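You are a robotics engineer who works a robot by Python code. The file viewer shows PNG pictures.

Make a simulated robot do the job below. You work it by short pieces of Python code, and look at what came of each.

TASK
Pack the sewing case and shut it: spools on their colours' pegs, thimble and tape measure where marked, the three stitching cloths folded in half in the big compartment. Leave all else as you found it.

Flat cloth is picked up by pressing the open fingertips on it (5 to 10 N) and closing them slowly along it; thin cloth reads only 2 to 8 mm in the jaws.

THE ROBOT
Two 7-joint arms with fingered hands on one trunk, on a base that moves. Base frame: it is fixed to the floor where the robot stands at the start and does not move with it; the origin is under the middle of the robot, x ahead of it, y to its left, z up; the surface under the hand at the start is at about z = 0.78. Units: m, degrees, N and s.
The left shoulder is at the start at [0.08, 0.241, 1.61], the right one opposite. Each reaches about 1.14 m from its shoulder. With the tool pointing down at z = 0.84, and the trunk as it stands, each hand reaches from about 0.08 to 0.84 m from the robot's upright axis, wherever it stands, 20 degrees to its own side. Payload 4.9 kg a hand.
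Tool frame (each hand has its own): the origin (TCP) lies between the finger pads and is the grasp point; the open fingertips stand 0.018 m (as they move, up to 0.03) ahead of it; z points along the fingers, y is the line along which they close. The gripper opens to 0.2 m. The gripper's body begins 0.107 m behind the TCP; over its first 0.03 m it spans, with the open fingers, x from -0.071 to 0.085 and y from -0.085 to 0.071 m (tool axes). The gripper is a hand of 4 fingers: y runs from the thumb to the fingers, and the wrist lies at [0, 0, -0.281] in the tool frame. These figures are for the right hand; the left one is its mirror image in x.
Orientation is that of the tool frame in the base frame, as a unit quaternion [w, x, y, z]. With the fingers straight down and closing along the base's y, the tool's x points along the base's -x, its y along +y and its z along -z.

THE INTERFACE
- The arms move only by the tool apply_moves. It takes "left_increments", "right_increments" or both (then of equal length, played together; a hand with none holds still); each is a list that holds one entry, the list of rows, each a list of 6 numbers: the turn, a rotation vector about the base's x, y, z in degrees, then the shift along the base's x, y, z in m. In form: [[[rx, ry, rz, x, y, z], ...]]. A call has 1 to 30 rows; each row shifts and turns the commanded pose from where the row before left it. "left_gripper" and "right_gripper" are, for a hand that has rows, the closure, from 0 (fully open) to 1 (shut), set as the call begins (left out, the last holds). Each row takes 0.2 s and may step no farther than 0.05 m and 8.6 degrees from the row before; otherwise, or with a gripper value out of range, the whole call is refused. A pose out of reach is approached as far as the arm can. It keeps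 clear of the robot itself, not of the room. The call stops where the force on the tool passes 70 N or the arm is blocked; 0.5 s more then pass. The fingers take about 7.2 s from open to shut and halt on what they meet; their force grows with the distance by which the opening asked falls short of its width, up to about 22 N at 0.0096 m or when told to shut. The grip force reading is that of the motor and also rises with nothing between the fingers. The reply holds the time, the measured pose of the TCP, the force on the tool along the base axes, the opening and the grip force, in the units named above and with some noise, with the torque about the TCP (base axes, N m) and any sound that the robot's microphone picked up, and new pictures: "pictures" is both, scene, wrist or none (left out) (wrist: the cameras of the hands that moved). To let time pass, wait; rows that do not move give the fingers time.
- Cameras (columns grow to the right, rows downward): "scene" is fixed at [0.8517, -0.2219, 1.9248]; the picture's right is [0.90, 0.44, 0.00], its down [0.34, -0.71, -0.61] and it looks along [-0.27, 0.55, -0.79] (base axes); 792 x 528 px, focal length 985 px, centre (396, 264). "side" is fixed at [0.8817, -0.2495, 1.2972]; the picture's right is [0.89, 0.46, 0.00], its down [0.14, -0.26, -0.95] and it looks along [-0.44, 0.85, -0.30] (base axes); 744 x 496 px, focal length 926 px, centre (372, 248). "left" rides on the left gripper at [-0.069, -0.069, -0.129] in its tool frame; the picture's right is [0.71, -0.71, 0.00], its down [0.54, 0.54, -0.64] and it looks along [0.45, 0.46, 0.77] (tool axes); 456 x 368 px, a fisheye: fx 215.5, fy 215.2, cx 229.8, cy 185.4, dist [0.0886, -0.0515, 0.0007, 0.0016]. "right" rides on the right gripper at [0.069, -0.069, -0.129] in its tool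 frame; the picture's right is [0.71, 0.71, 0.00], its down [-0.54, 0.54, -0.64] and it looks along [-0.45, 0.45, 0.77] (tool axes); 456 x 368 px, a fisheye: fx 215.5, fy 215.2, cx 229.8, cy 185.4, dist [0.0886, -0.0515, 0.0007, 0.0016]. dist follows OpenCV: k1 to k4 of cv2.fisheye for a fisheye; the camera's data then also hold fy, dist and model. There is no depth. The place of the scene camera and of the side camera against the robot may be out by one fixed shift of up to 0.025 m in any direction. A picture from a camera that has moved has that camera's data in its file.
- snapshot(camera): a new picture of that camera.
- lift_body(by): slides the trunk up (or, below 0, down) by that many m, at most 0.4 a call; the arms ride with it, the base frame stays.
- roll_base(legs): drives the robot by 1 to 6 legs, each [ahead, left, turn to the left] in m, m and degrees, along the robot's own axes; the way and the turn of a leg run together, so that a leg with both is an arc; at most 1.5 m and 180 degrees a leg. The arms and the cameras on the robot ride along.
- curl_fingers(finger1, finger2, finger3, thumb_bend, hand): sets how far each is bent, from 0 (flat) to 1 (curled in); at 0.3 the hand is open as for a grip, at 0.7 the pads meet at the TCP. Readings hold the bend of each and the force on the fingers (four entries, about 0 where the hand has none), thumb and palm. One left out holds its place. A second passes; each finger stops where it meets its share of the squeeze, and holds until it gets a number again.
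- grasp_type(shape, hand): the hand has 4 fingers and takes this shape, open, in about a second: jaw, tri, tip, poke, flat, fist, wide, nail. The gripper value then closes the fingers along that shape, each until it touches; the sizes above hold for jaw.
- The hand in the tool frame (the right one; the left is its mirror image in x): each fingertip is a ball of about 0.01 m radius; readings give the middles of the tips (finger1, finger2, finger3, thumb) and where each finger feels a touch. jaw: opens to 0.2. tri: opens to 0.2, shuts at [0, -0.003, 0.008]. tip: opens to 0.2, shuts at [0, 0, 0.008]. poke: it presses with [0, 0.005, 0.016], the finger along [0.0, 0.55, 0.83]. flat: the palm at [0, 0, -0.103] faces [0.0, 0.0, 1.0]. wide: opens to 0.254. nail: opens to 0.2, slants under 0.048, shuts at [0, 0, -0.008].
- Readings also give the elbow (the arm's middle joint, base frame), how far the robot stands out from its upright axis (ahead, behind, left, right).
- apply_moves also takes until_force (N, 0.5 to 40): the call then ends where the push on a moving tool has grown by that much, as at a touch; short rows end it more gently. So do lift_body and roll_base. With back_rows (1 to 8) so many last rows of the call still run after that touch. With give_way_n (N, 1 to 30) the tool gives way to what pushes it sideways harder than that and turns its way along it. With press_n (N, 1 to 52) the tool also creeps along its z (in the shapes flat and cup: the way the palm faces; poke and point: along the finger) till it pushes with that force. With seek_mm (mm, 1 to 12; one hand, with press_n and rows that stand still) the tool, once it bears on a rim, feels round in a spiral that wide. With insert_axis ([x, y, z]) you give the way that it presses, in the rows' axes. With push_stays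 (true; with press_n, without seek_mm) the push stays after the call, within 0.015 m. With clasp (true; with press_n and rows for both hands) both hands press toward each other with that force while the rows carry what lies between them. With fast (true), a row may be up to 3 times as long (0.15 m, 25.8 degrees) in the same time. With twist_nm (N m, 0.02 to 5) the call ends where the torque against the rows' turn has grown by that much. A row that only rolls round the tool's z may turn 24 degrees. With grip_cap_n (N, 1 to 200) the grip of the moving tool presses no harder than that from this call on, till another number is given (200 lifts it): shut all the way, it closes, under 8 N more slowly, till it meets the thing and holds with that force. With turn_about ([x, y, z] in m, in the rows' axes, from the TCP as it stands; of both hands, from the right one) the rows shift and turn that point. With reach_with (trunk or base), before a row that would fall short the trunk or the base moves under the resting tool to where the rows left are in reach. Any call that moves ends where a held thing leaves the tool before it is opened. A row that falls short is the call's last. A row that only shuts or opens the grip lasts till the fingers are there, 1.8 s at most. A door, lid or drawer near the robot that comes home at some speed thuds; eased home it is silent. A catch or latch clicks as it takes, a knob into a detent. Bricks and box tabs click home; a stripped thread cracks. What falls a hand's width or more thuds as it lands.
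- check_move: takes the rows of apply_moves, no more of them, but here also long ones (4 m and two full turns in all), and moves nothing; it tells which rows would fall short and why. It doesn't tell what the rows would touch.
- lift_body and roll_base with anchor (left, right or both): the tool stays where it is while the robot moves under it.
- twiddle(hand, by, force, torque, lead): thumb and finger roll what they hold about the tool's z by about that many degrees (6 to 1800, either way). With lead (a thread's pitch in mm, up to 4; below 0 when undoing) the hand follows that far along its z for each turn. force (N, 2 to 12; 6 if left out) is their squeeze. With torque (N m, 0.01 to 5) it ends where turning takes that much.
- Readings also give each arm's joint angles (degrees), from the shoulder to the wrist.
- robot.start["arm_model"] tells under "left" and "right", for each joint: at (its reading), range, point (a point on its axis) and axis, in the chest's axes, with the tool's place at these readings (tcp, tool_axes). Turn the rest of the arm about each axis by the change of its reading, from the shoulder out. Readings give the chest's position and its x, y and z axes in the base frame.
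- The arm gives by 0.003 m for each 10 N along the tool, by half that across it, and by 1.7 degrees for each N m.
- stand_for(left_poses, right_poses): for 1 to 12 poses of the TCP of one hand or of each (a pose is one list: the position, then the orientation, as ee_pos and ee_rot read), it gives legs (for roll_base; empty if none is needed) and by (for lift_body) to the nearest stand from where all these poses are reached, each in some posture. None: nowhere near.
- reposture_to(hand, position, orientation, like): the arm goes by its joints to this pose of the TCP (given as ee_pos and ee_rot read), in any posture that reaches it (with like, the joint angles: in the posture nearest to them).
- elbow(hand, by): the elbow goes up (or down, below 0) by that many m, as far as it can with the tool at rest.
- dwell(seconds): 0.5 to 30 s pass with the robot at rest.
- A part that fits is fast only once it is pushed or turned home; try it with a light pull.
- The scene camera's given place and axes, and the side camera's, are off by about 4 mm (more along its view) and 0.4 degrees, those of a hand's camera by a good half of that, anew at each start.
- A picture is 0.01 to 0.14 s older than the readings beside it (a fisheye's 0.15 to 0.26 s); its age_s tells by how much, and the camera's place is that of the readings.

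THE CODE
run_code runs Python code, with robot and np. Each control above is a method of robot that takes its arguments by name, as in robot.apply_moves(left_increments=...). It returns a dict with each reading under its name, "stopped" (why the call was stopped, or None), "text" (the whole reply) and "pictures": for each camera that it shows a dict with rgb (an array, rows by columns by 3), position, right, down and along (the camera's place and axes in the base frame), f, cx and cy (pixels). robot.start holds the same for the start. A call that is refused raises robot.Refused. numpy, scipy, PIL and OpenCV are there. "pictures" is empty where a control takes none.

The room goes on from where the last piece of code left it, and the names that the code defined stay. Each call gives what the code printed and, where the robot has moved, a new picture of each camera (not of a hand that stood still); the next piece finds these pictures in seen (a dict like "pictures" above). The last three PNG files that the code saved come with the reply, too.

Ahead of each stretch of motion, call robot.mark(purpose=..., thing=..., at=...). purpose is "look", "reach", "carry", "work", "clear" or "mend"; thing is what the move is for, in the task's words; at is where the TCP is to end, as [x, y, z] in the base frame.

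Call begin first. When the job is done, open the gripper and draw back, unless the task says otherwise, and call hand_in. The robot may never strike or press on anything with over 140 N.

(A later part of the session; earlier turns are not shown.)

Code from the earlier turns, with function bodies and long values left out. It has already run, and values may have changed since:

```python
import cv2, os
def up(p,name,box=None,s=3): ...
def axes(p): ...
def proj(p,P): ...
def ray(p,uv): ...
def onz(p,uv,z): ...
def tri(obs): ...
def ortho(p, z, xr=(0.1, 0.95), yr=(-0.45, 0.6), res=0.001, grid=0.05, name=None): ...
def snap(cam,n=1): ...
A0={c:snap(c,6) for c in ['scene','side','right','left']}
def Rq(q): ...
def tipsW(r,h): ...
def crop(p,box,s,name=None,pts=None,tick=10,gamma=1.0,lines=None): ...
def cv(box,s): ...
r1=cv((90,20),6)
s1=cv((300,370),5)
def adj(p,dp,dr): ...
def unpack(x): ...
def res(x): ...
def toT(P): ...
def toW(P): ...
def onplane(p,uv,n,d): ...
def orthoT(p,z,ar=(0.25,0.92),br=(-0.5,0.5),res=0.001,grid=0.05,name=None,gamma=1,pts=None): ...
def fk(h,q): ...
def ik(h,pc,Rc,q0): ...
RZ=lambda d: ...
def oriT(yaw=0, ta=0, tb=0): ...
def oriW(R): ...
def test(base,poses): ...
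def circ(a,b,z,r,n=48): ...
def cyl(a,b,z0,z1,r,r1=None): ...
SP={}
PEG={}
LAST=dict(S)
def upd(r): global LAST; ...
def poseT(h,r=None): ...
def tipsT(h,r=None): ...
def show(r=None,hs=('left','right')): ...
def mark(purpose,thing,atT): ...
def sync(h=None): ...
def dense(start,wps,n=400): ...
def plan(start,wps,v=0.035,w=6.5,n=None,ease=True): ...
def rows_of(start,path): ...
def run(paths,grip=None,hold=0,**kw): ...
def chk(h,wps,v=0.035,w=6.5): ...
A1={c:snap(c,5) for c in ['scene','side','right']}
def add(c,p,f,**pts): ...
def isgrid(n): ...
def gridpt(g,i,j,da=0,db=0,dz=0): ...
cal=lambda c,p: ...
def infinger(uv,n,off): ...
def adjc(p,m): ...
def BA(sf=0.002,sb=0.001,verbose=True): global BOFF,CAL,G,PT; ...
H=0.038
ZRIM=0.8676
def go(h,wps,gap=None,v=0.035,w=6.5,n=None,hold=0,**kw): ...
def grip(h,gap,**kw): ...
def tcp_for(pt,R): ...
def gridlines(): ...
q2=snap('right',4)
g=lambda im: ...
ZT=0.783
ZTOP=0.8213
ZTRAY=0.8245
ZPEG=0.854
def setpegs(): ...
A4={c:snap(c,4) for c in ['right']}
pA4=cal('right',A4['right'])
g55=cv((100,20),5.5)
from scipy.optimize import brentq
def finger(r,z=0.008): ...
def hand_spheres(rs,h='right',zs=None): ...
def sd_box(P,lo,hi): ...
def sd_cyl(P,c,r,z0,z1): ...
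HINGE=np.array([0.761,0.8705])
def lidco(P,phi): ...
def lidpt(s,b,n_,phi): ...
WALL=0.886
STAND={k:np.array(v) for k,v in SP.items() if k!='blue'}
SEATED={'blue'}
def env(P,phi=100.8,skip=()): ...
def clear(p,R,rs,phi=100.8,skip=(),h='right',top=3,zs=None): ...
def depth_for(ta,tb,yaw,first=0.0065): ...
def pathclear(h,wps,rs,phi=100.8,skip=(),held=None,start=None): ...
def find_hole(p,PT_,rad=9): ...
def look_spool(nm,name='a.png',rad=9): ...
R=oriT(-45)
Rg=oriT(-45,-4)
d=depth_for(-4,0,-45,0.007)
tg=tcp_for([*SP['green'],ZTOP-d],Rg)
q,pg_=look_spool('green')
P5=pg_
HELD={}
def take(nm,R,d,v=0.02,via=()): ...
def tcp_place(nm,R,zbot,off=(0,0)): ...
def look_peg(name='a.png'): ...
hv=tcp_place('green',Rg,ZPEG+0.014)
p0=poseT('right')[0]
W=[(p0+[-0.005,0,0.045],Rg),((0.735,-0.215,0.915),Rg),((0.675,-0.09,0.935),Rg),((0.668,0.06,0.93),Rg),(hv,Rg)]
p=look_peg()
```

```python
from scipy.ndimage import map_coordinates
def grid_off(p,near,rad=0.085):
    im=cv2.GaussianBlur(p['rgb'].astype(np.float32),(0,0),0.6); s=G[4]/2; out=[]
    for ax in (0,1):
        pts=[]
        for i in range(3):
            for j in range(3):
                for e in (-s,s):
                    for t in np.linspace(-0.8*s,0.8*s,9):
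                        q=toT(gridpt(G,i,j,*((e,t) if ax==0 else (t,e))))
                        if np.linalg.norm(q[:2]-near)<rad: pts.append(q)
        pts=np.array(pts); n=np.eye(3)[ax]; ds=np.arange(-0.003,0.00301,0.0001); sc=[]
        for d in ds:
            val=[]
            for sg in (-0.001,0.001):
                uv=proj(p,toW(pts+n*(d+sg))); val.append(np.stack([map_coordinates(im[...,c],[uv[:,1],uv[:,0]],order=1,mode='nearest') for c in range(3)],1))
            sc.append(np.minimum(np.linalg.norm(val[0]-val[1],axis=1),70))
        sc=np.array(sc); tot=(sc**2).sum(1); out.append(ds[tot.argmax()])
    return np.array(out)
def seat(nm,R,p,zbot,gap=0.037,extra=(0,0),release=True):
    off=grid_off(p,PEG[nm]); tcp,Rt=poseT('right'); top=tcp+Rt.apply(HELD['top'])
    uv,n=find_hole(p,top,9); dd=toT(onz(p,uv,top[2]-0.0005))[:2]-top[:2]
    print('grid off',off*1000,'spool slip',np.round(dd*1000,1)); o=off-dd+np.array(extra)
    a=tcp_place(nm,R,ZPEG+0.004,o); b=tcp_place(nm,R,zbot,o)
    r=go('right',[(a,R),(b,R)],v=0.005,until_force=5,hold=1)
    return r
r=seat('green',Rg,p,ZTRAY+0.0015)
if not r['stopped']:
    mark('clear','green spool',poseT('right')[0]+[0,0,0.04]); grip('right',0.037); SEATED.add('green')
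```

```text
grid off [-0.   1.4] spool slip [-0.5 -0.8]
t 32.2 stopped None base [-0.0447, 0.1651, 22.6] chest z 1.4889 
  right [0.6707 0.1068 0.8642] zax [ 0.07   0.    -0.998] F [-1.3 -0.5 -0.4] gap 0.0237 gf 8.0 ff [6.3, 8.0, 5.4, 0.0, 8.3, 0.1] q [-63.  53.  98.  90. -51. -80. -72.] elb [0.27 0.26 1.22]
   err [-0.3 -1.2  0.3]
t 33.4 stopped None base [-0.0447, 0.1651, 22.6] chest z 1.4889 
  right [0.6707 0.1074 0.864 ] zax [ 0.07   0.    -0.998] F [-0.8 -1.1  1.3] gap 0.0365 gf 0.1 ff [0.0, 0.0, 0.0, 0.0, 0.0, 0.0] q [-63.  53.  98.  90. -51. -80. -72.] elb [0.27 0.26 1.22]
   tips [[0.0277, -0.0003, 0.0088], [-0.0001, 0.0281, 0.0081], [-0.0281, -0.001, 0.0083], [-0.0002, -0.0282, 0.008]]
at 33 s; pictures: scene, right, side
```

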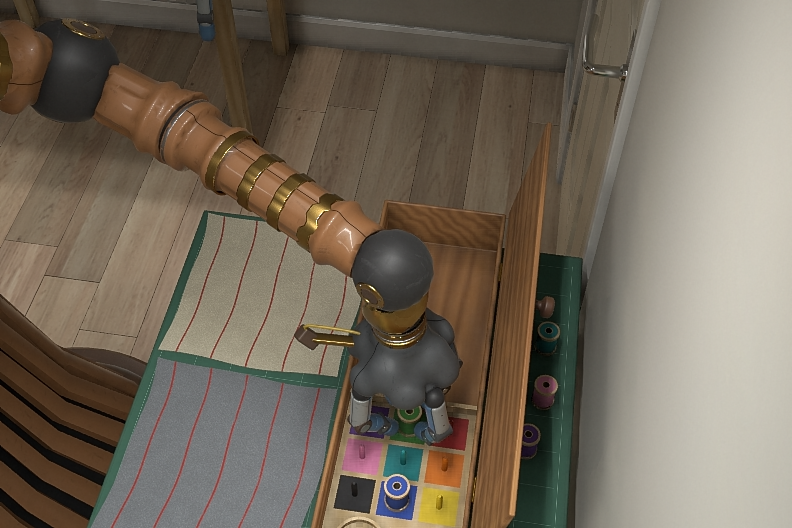

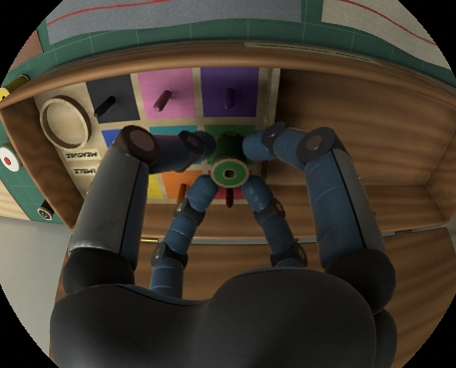

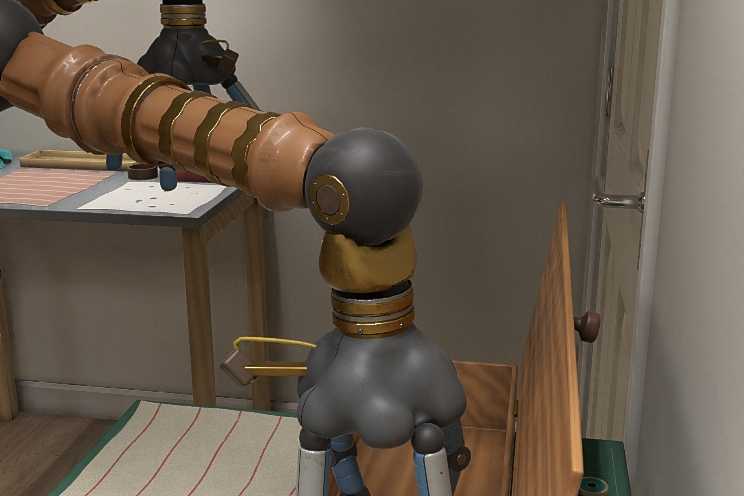

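```python
Rk=oriT(-45,0); d=0.0075
tg=tcp_for([*SP['black'],ZTOP-d],Rk)
W=[((0.670,0.103,0.90),Rg),((0.672,-0.07,0.925),oriT(-45,-3)),((0.725,-0.18,0.91),oriT(-45,-1)),(tg+[0,0,0.05],Rk)]
print(pathclear('right',W,0.031,skip=('peg green',)))
mark('reach','black spool',tg)
r=go('right',W,gap=0.044,hold=2)
q,pg_=look_spool('black',rad=6)
```

```text
[((13.3, 'div', 0, 0.008), [0.67, 0.107, 0.872]), ((16.3, 'lid', 1, -0.047), [0.706, -0.16, 0.916]), ((23.7, 'wall', 4, -0.123), [0.793, -0.202, 0.872]), ((33.6, 'peg purple', 0, 0.008), [0.67, 0.104, 0.896])]
t 36.8 stopped None base [-0.0447, 0.1651, 22.6] chest z 1.4895 
  right [ 0.7934 -0.2027  0.8722] zax [-0.001 -0.002 -1.   ] F [-2.1  1.3 -0.2] gap 0.0433 gf 0.0 ff [0.1, 0.1, 0.1, 0.1, 0.0, 0.0] q [-16.  56.  82.  63. -56. -81. -87.] elb [0.46 0.04 1.24]
   err [ 0.1 -0.3  0.4]
black seen at [ 0.7947 -0.2027] shift [ 1.4 -0.2] area 35
at 37 s; pictures: scene, right, side, a.png
```

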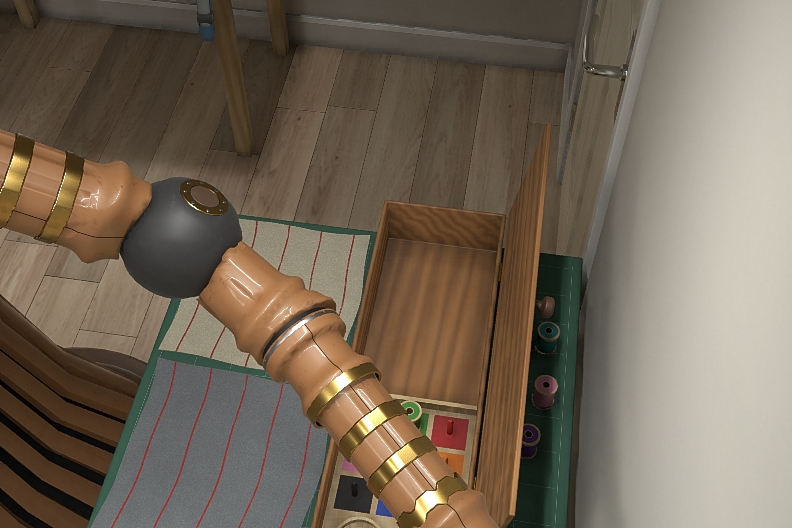

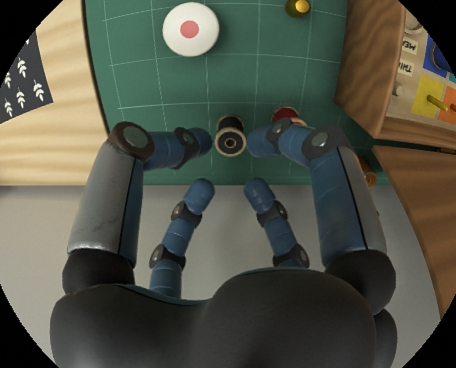

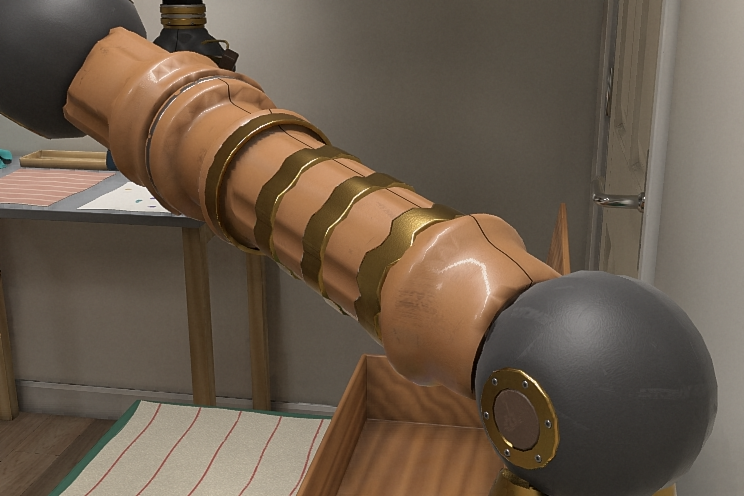

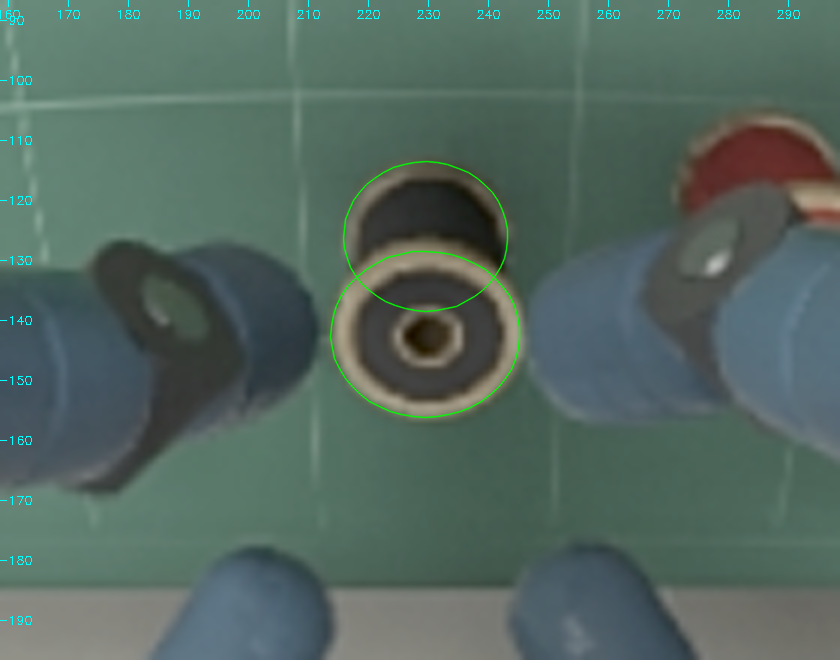

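```python
SP['black']=q; P6=pg_
take('black',Rk,d)
hv=tcp_place('black',Rk,ZPEG+0.016,(0,0.0008)); p0=poseT('right')[0]
W=[(p0+[-0.004,0,0.05],Rk),((0.725,-0.185,0.92),Rk),((0.645,-0.08,0.935),Rk),(hv+[0.001,-0.012,0.018],Rk),(hv,Rk)]
print(pathclear('right',W,0.023,held=(HELD['top'],0.0152,H)))
mark('carry','black spool',tcp_place('black',Rk,ZPEG-0.013))
r=go('right',W,hold=2)
p=look_peg()
```

```text
t 38.2 stopped None base [-0.0447, 0.1651, 22.6] chest z 1.4896 
  right [ 0.7949 -0.2026  0.8221] zax [ 0.  0. -1.] F [-0.6 -0.6  0. ] gap 0.0433 gf 0.0 ff [0.0, 0.0, 0.0, 0.0, 0.0, 0.1] q [-13.  54.  82.  55. -56. -75. -84.] elb [0.46 0.02 1.23]
   err [0.2 0.1 0.3]
t 39.5 stopped None base [-0.0447, 0.1651, 22.6] chest z 1.4896 
  right [ 0.7948 -0.2026  0.8218] zax [ 0.  0. -1.] F [ 0.1 -0.7  0.5] gap 0.0241 gf 5.5 ff [5.4, 6.4, 5.8, 0.0, 6.6, 0.1] q [-13.  54.  82.  55. -56. -75. -84.] elb [0.46 0.02 1.23]
   tips [[0.0222, -0.0003, 0.0076], [0.0, 0.0225, 0.0095], [-0.0215, 0.0014, 0.0083], [0.0002, -0.0232, 0.0081]]
   moved by [ 0.  -0.5] top in tool [-0.0003 -0.0004  0.0005] uv [228.5208 172.1667]
[((15.3, 'front', 'held'), [0.621, 0.008, 0.908]), ((15.5, 'red', 0, -0.001), [0.795, -0.203, 0.83]), ((19.4, 'peg black', 'held'), [0.621, 0.008, 0.908]), ((20.9, 'peg blue', 'held'), [0.621, 0.008, 0.908])]
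t 42.6 stopped None base [-0.0447, 0.1651, 22.6] chest z 1.4892 
  right [0.6215 0.0083 0.9079] zax [ 0.  0. -1.] F [-0.8 -1.2  1.1] gap 0.0246 gf 8.3 ff [7.1, 7.7, 8.3, 0.0, 8.5, 0.1] q [-61.  53. 100. 103. -52. -90. -85.] elb [0.28 0.25 1.21]
   err [ 0.1  0.  -0.6]
   hole moved px [-0.02  0.83] bottom [0.6214 0.0078 0.8694] peg [0.6213 0.0069]
at 43 s; pictures: scene, right, side, c.png, a.png
```

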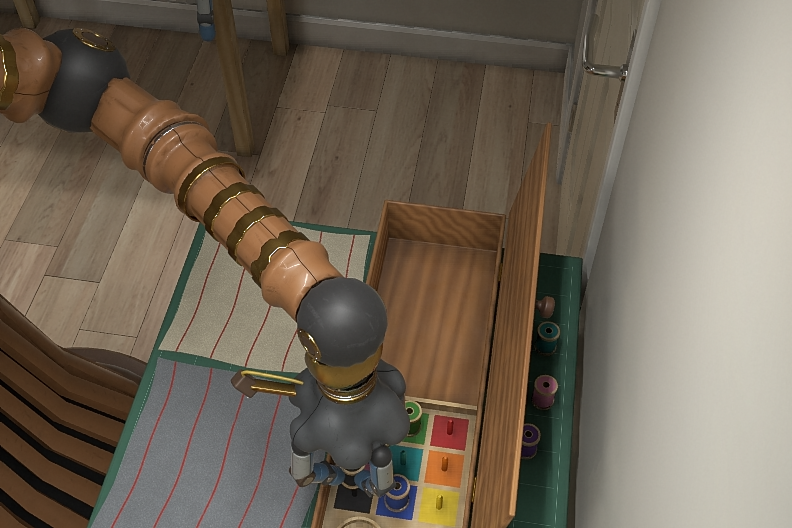

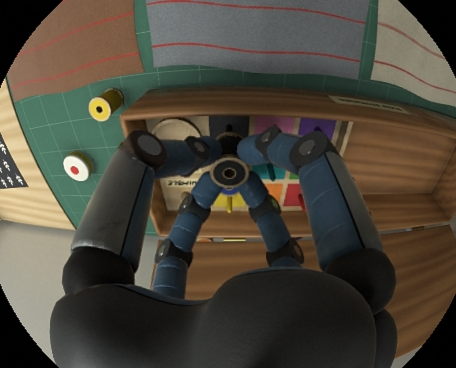

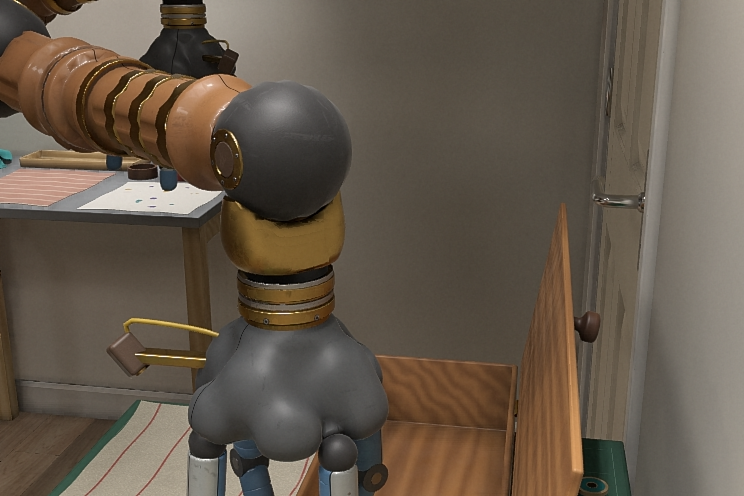

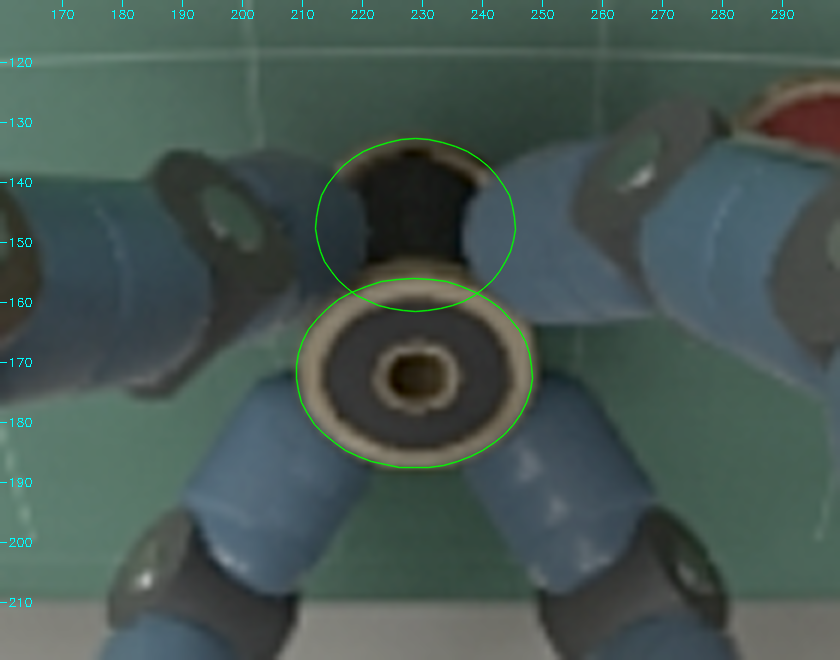

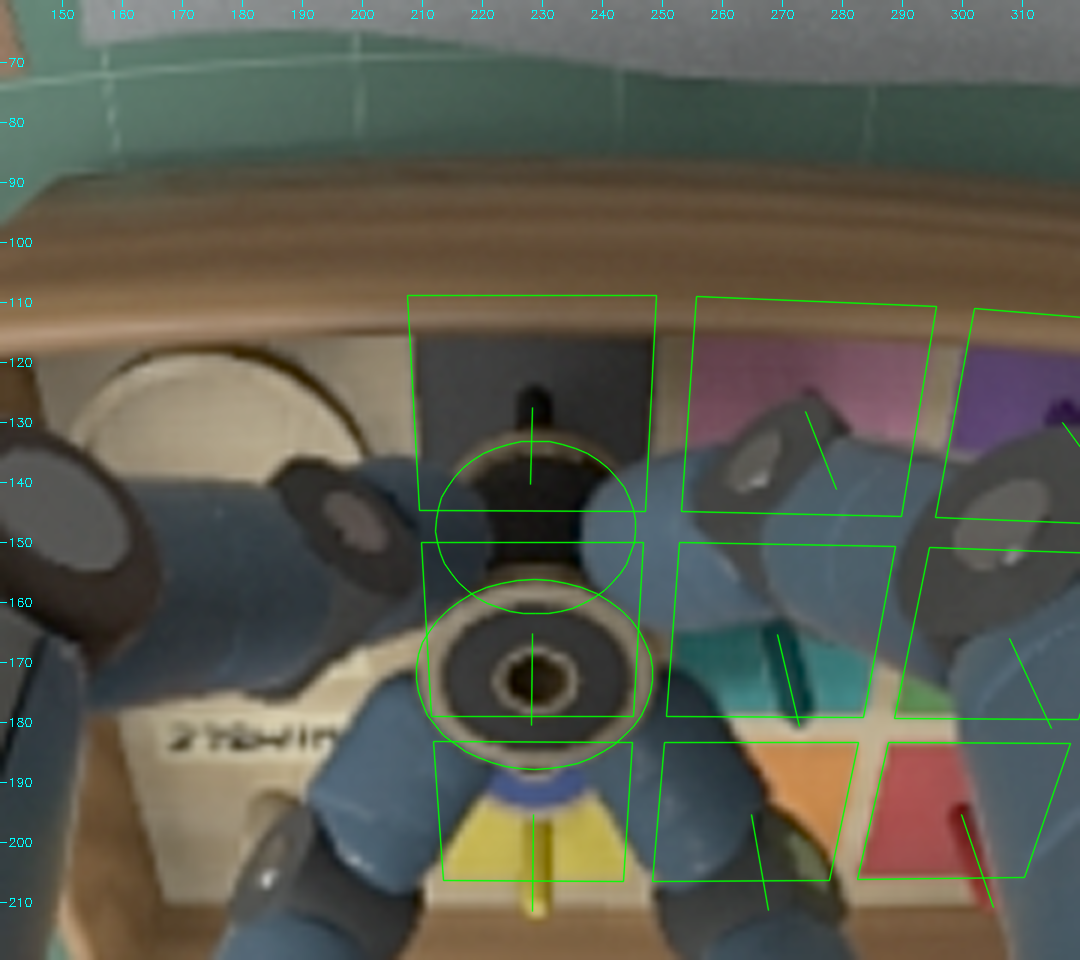

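```python
r=seat('black',Rk,p,ZPEG-0.0135,extra=(0.0016,0))
print(r['right_touch'])
if not r['stopped']:
    mark('clear','black spool',poseT('right')[0]+[0,0,0.04]); grip('right',0.0335); 
    p=cal('right',snap('right',3)); crop(p,(140,60,320,220),6,'a.png',None,10,0.65,gridlines()+cyl(*PEG['black'],ZTRAY,ZTRAY+H,0.0152))
```

```text
grid off [2.2 0.1] spool slip [ 0.6 -0.1]
t 44.6 stopped None base [-0.0447, 0.1651, 22.6] chest z 1.4892 
  right [0.6238 0.0076 0.8801] zax [-0.001 -0.002 -1.   ] F [-1.5 -0.5  1.2] gap 0.0248 gf 7.7 ff [7.1, 7.7, 8.0, 0.1, 8.9, 0.0] q [-60.  51. 101. 100. -50. -88. -84.] elb [0.28 0.24 1.2 ]
   err [-0.8 -0.   1.1]
[[0.0152, 0.0012, 0.0087], [0.0014, 0.0134, 0.0079], [-0.0144, -0.0013, 0.008], [-0.0015, -0.0154, 0.0079]]
t 45.9 stopped None base [-0.0447, 0.1651, 22.6] chest z 1.4892 
  right [0.6242 0.0079 0.8794] zax [-0.001 -0.002 -1.   ] F [-0.4 -0.2  0.9] gap 0.0338 gf 0.1 ff [0.0, 0.0, 0.0, 0.0, 0.0, 0.1] q [-60.  51. 101. 100. -50. -88. -83.] elb [0.28 0.24 1.2 ]
   tips [[0.0262, -0.0008, 0.0076], [0.0003, 0.0277, 0.0085], [-0.0265, 0.0002, 0.007], [-0.0004, -0.0259, 0.0077]]
at 46 s; pictures: scene, right, side, a.png
```

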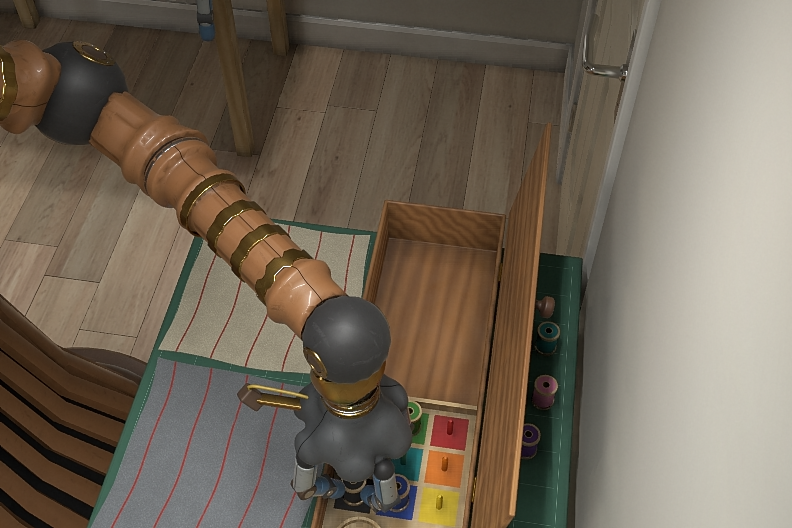

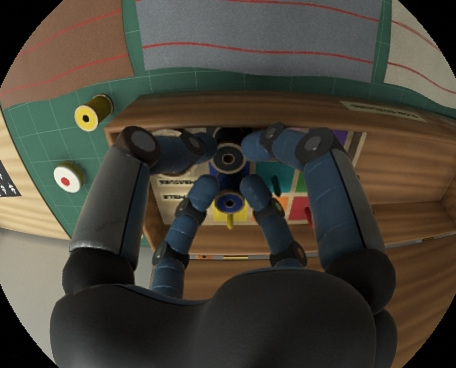

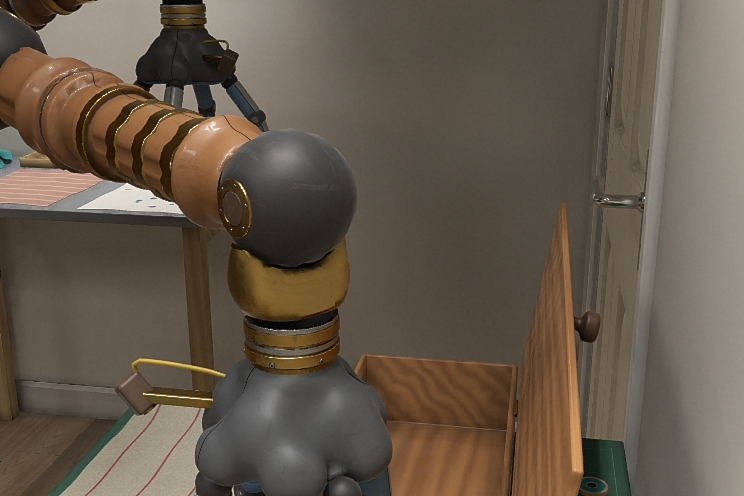

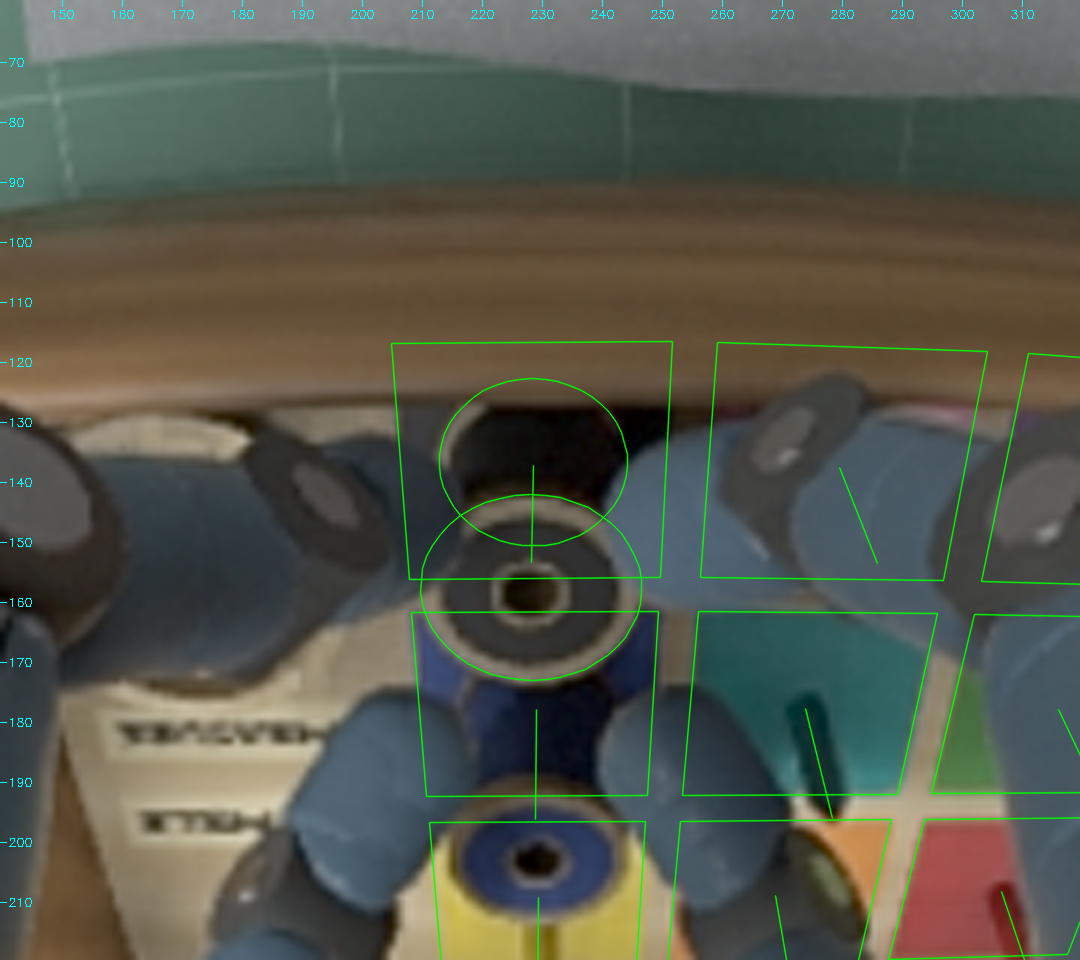

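```python
SEATED.add('black'); SP['red']=np.array([0.783,-0.142]); STAND['red']=SP['red']; SP['orange']=np.array([0.8405,-0.0357]); STAND['orange']=SP['orange']
def search(nm,phi_pick=100.8,psis=range(0,100,15),tas=(-14,-18,-22),tbs=(0,-4,-8),yaws=(-55,-45,-35),ins=0.013,rpick=0.030):
    out=[]
    for yaw in yaws:
        for ta in tas:
            for tb in tbs:
                Rp=oriT(yaw,ta,tb); d=depth_for(ta,tb,yaw)
                c2=clear(tcp_for([*PEG[nm],ZPEG-ins+H-d],Rp),Rp,0.0265,skip=('peg '+nm,),top=1)[0]
                if c2[0]<0.5: continue
                for psi in psis:
                    R=RZ(psi)*Rp; c1=clear(tcp_for([*SP[nm],ZTOP-d],R),R,rpick,phi_pick,skip=(nm,),top=1)[0]
                    out.append((psi,min(c1[0],c2[0]),yaw,ta,tb,round(d,4),c1[:2],c2[:2]))
    for psi in psis:
        o=[x for x in out if x[0]==psi]
        if o: print(nm,max(o,key=lambda x:x[1]))
search('yellow'); search('red')
```

```text
yellow (0, 2.2, -45, -18, -8, np.float64(0.0137), (3.8, 'rwall'), (2.2, 'back'))
yellow (15, 1.3, -55, -22, -4, np.float64(0.0144), (2.1, 'rwall'), (1.3, 'peg blue'))
yellow (30, 1.0, -55, -22, -8, np.float64(0.0153), (1.0, 'table'), (1.5, 'peg blue'))
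yellow (45, 1.2, -35, -22, -4, np.float64(0.0127), (1.2, 'front'), (1.8, 'lid'))
yellow (60, 3.9, -45, -22, 0, np.float64(0.0126), (3.9, 'front'), (4.6, 'back'))
yellow (75, 4.6, -45, -22, 0, np.float64(0.0126), (7.3, 'table'), (4.6, 'back'))
yellow (90, 4.6, -45, -22, 0, np.float64(0.0126), (7.3, 'table'), (4.6, 'back'))
red (0, 0.9, -35, -22, -8, np.float64(0.014), (4.1, 'table'), (0.9, 'back'))
red (15, 3.7, -45, -22, -4, np.float64(0.0137), (4.5, 'lid'), (3.7, 'back'))
red (30, 2.3, -45, -18, -8, np.float64(0.0137), (4.6, 'table'), (2.3, 'back'))
red (45, 1.2, -55, -22, -4, np.float64(0.0144), (1.2, 'lid'), (1.3, 'peg green'))
red (60, 1.9, -35, -22, -4, np.float64(0.0127), (2.4, 'rwall'), (1.9, 'back'))
red (75, 4.6, -45, -22, 0, np.float64(0.0126), (4.7, 'rwall'), (4.6, 'back'))
red (90, 4.6, -45, -22, 0, np.float64(0.0126), (7.3, 'table'), (4.6, 'back'))
at 46 s; pictures: none, as the robot has not moved
```

```python
Ry=oriT(-45,-18,-7); d=0.0135
tg=tcp_for([*SP['yellow'],ZTOP-d],Ry); print(clear(tg,Ry,0.031,skip=('yellow',)))
W=[((0.623,0.005,0.905),Rk),((0.607,-0.08,0.915),oriT(-45,-9,-4)),(tg+[-0.004,-0.006,0.055],Ry)]
print(pathclear('right',W,0.031,skip=('peg black',)))
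mark('reach','yellow spool',tg)
r=go('right',W,gap=0.042,hold=2)
q,pg_=look_spool('yellow',rad=7)
```

```text
[(2.3, 'rwall', 1, -0.04), (4.9, 'table', 3, 0.008), (13.3, 'tray', 1, -0.011)]
[((5.5, 'front', 3, 0.008), [0.624, 0.008, 0.887]), ((21.8, 'rwall', 1, 0.003), [0.588, -0.144, 0.876])]
t 48.2 stopped None base [-0.0447, 0.1651, 22.6] chest z 1.4894 
  right [ 0.587  -0.1494  0.8709] zax [ 0.309  0.117 -0.944] F [-0.9 -1.1  0.1] gap 0.0412 gf 0.1 ff [0.0, 0.0, 0.0, 0.1, 0.1, 0.0] q [ -53.   44.  114.  113.  -21.  -90. -109.] elb [0.29 0.18 1.16]
   err [ 0.4 -0.1  0.6]
yellow seen at [ 0.5927 -0.1436] shift [-0.4 -1.2] area 40
at 48 s; pictures: scene, right, side, a.png
```

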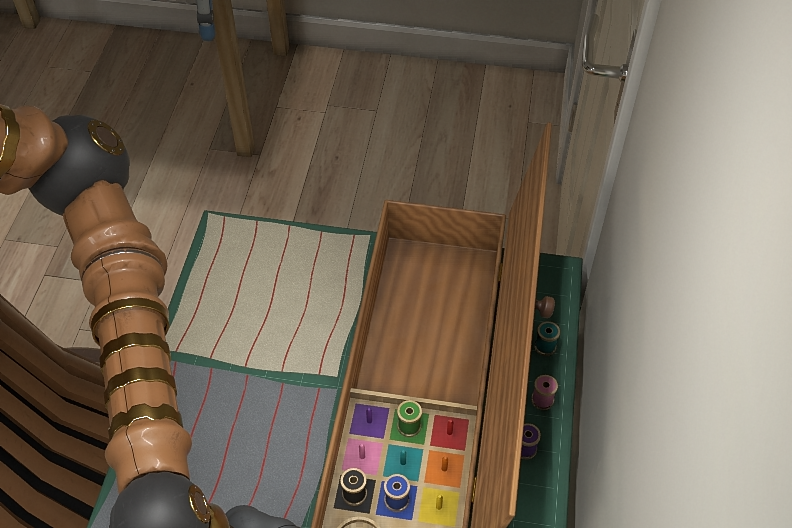

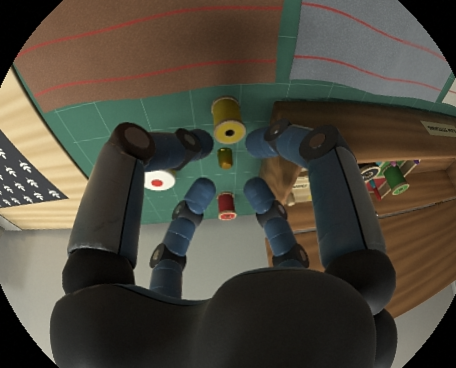

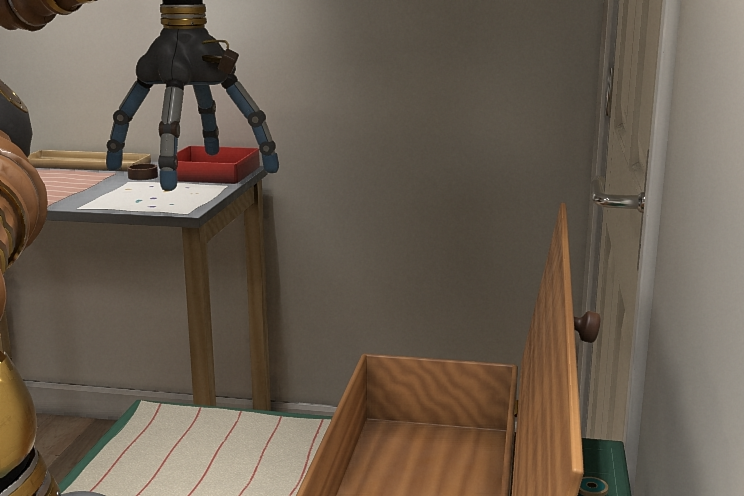

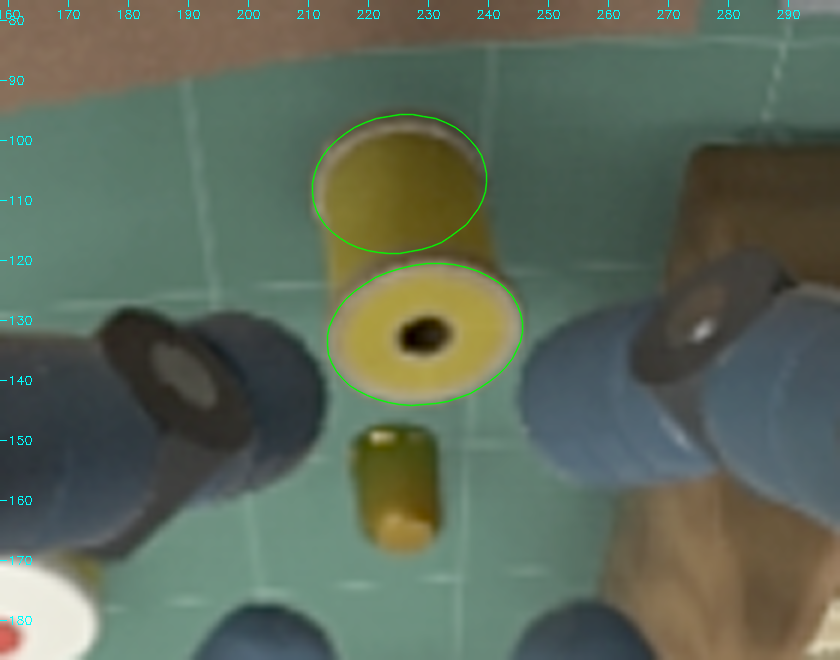

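```python
SP['yellow']=q; P7=pg_
tg=tcp_for([*SP['yellow'],ZTOP-d],Ry)
take('yellow',Ry,d,via=[(tg+[0,0,0.035],Ry)])
print(LAST['right_touch'])
```

```text
t 49.7 stopped None base [-0.0447, 0.1651, 22.6] chest z 1.49 
  right [ 0.59   -0.1446  0.8154] zax [ 0.305  0.126 -0.944] F [-0.6 -1.9 -0.4] gap 0.0412 gf 0.1 ff [0.1, 0.0, 0.0, 0.0, 0.1, 0.0] q [ -53.   43.  116.  106.  -18.  -84. -109.] elb [0.29 0.17 1.15]
   err [-0.2 -0.1  0.1]
t 51.0 stopped None base [-0.0447, 0.1651, 22.6] chest z 1.49 
  right [ 0.5902 -0.1447  0.8155] zax [ 0.305  0.126 -0.944] F [-0.2 -2.5 -0.7] gap 0.0281 gf 8.0 ff [6.5, 6.3, 6.5, 0.0, 5.8, 0.1] q [ -53.   43.  116.  106.  -18.  -84. -109.] elb [0.29 0.17 1.15]
   tips [[0.0233, 0.0002, 0.0067], [-0.0001, 0.0225, 0.0078], [-0.0221, -0.0004, 0.0083], [0.0003, -0.0232, 0.0066]]
   moved by [ 0.2 -1.3] top in tool [-0.0027  0.0034 -0.0047] uv [229.8214 180.8929]
[[0.0153, -0.001, 0.0083], [-0.0002, 0.0148, 0.0063], [-0.0147, 0.0005, 0.0074], [-0.0004, -0.0142, 0.0087]]
at 51 s; pictures: scene, right, side, c.png
```

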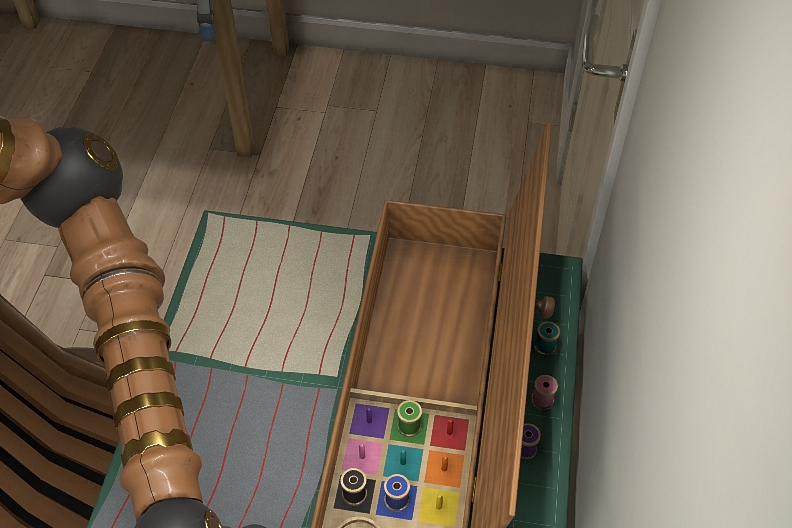

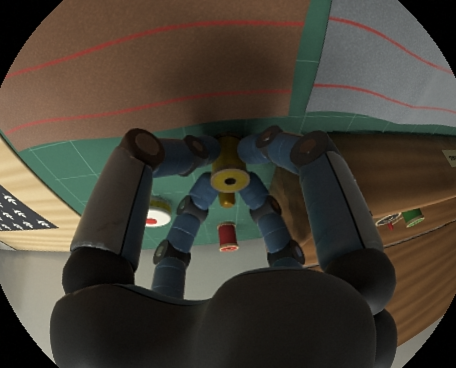

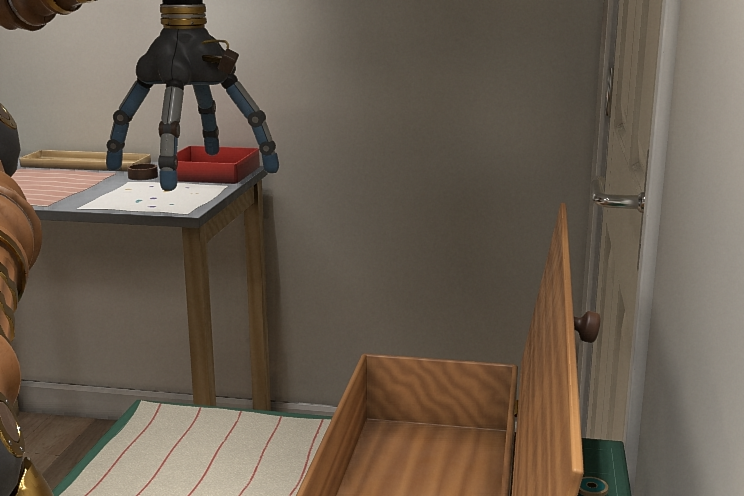

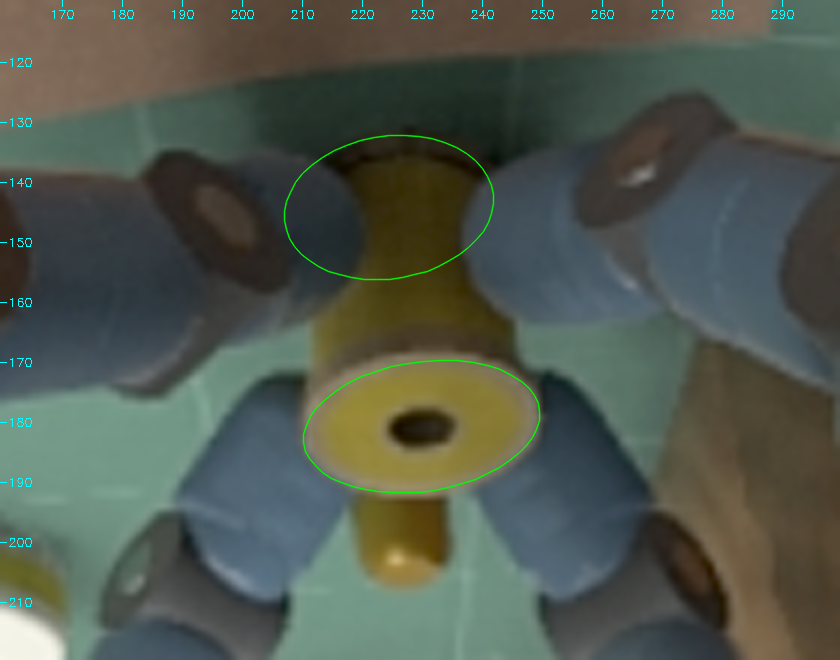

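```python
hv=tcp_place('yellow',Ry,ZPEG+0.014,(0,0.0008)); p0=poseT('right')[0]
W=[(p0+[-0.001,-0.004,0.05],Ry),((0.61,-0.125,0.925),Ry),((0.68,-0.035,0.93),Ry),(hv+[-0.003,-0.004,0.015],Ry),(hv,Ry)]
print(pathclear('right',W,0.023,held=(HELD['top'],0.0152,H)))
mark('carry','yellow spool',tcp_place('yellow',Ry,ZPEG-0.013))
r=go('right',W,hold=2)
p=look_peg()
tcp,Rt=poseT('right'); top=tcp+Rt.apply(HELD['top']); bot=top-Rt.apply(HELD['ax'])*H
crop(cal('scene',snap('scene',3)),(380,440,490,528),9,'b.png',None,10,0.7,[circ(*top,0.0152),circ(*bot,0.0152)]+gridlines());
```

```text
[((10.6, 'lid', 2, -0.01), [0.718, 0.008, 0.9]), ((11.3, 'rwall', 1, -0.032), [0.59, -0.146, 0.823]), ((16.2, 'back', 'held'), [0.718, 0.008, 0.9]), ((17.6, 'peg yellow', 'held'), [0.718, 0.008, 0.9])]
t 53.7 stopped None base [-0.0447, 0.1651, 22.6] chest z 1.489 
  right [0.7182 0.0089 0.8998] zax [ 0.311  0.123 -0.942] F [-1.6  0.  -0.4] gap 0.0281 gf 8.3 ff [6.7, 6.3, 6.6, 0.0, 5.8, 0.0] q [-56.  53. 102. 100. -34. -79. -91.] elb [0.31 0.23 1.21]
   err [-0.2  0.7 -0.4]
   hole moved px [0.09 0.13] bottom [0.7211 0.0086 0.8676] peg [0.7212 0.007 ]
at 54 s; pictures: scene, right, side, a.png, b.png
```

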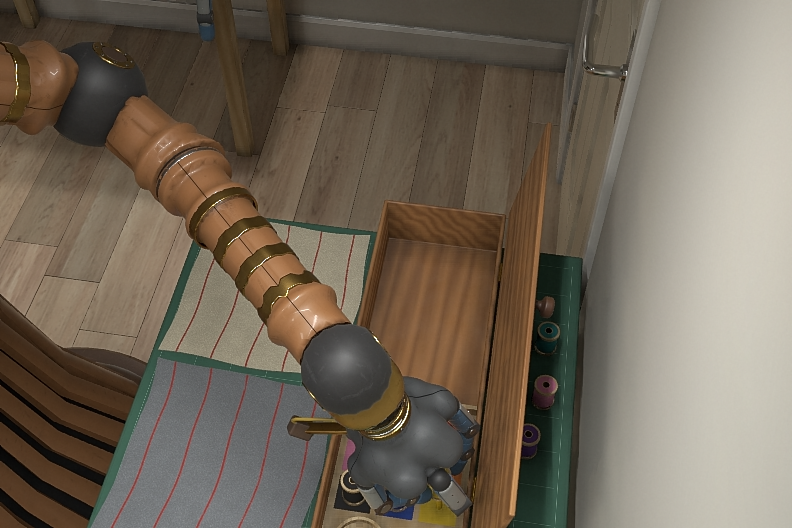

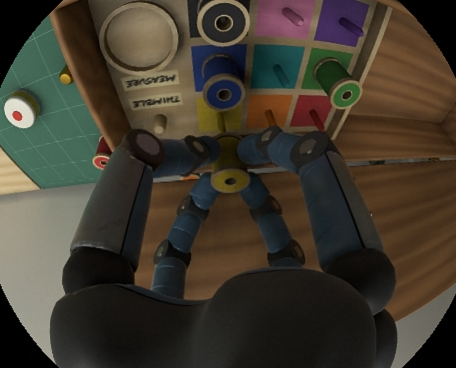

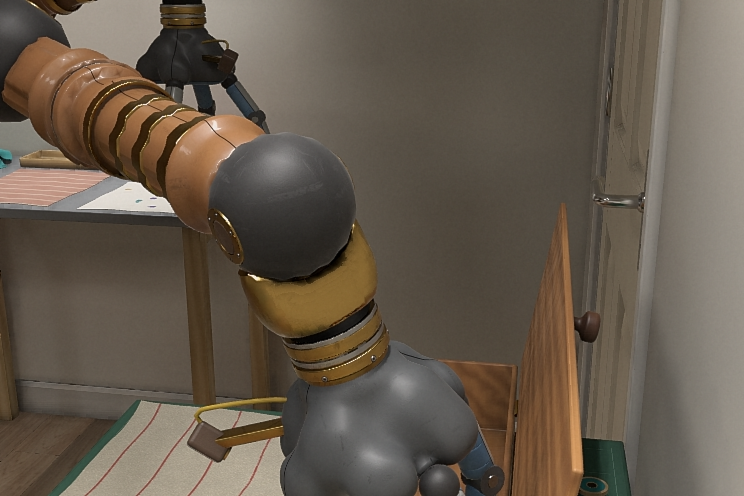

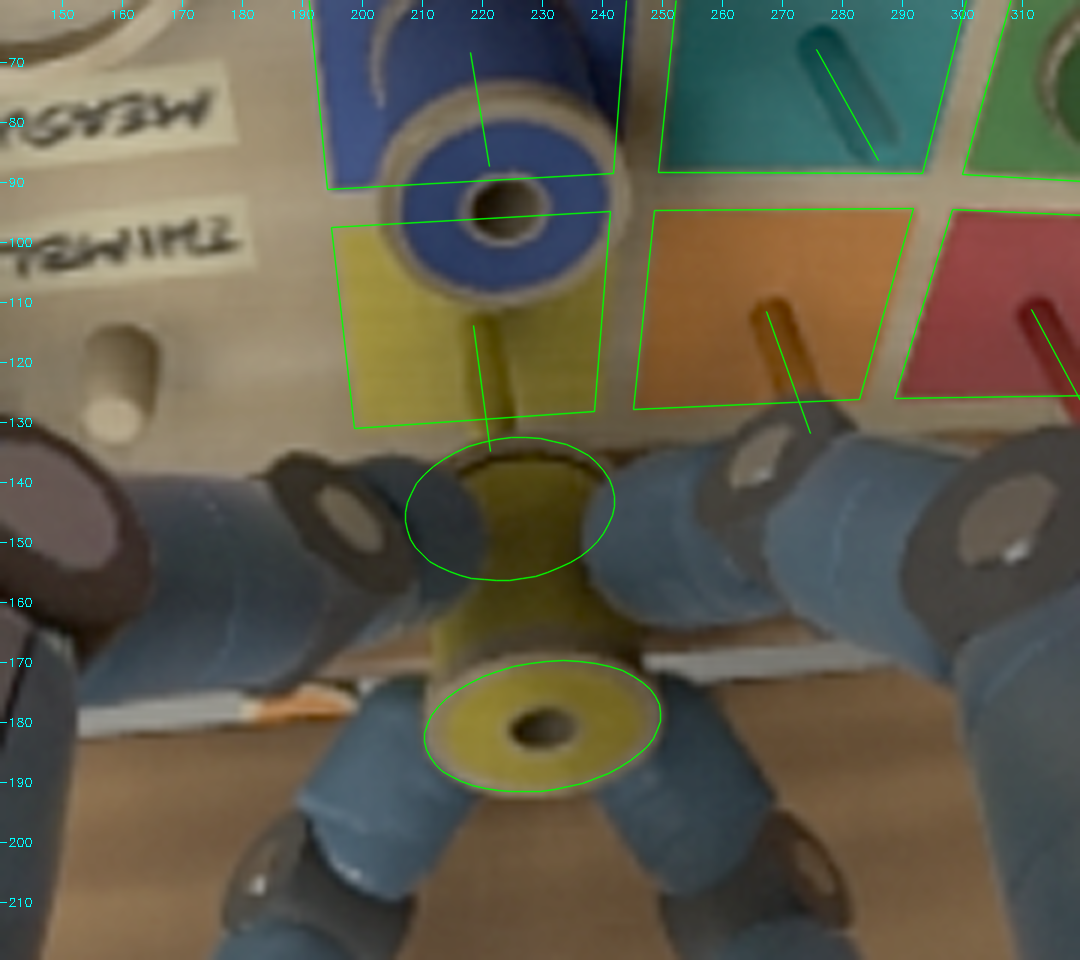

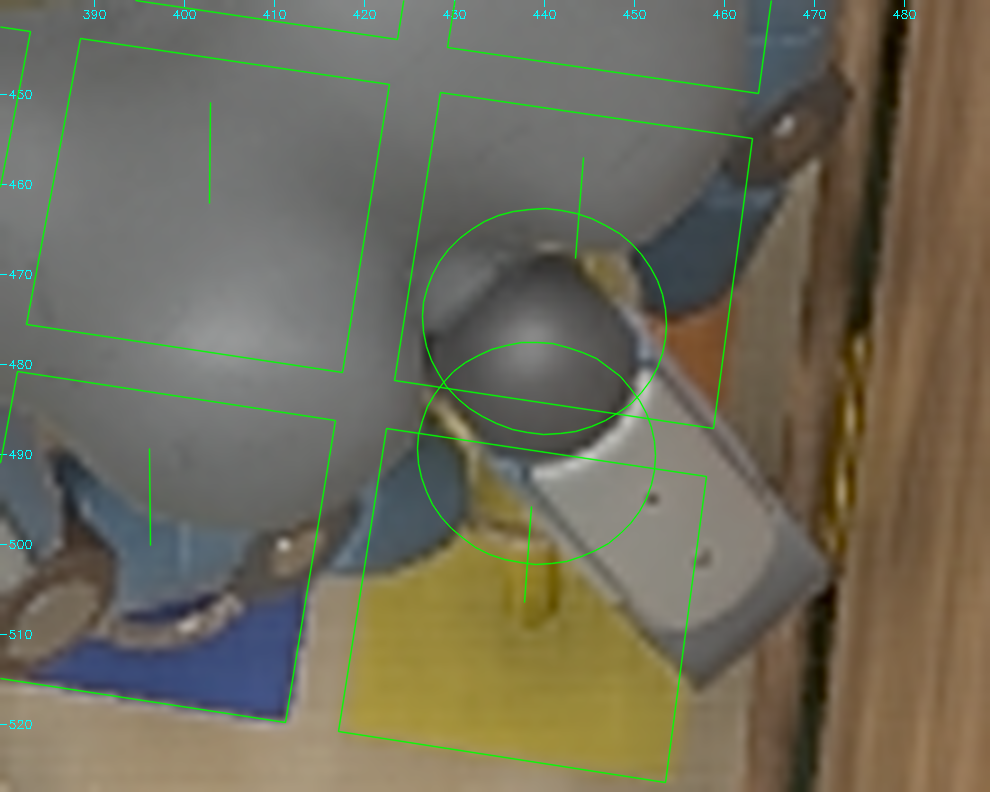

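```python
pw=cal('right',snap('right',8)); ps=cal('scene',snap('scene',8))
def circ3(c,ax,r,n=48):
    ax=np.array(ax)/np.linalg.norm(ax); u=np.cross(ax,[0,1,0]); u/=np.linalg.norm(u); v=np.cross(ax,u); t=np.linspace(0,2*np.pi,n+1)
    return toW(np.array(c)+r*(np.outer(np.cos(t),u)+np.outer(np.sin(t),v)))
crop(pw,(200,120,260,200),14,'a.png',None,10,0.55); crop(ps,(415,460,465,515),16,'b.png',None,10,0.6)
crop(P7,(200,90,260,150),14,'c.png',None,10,0.55,[circ(*SP['yellow'],ZTOP,0.0152),circ(*SP['yellow'],ZT,0.0152),circ(*SP['yellow'],ZTOP,0.012)]);
```

```text
at 54 s; pictures: a.png, b.png, c.png
```

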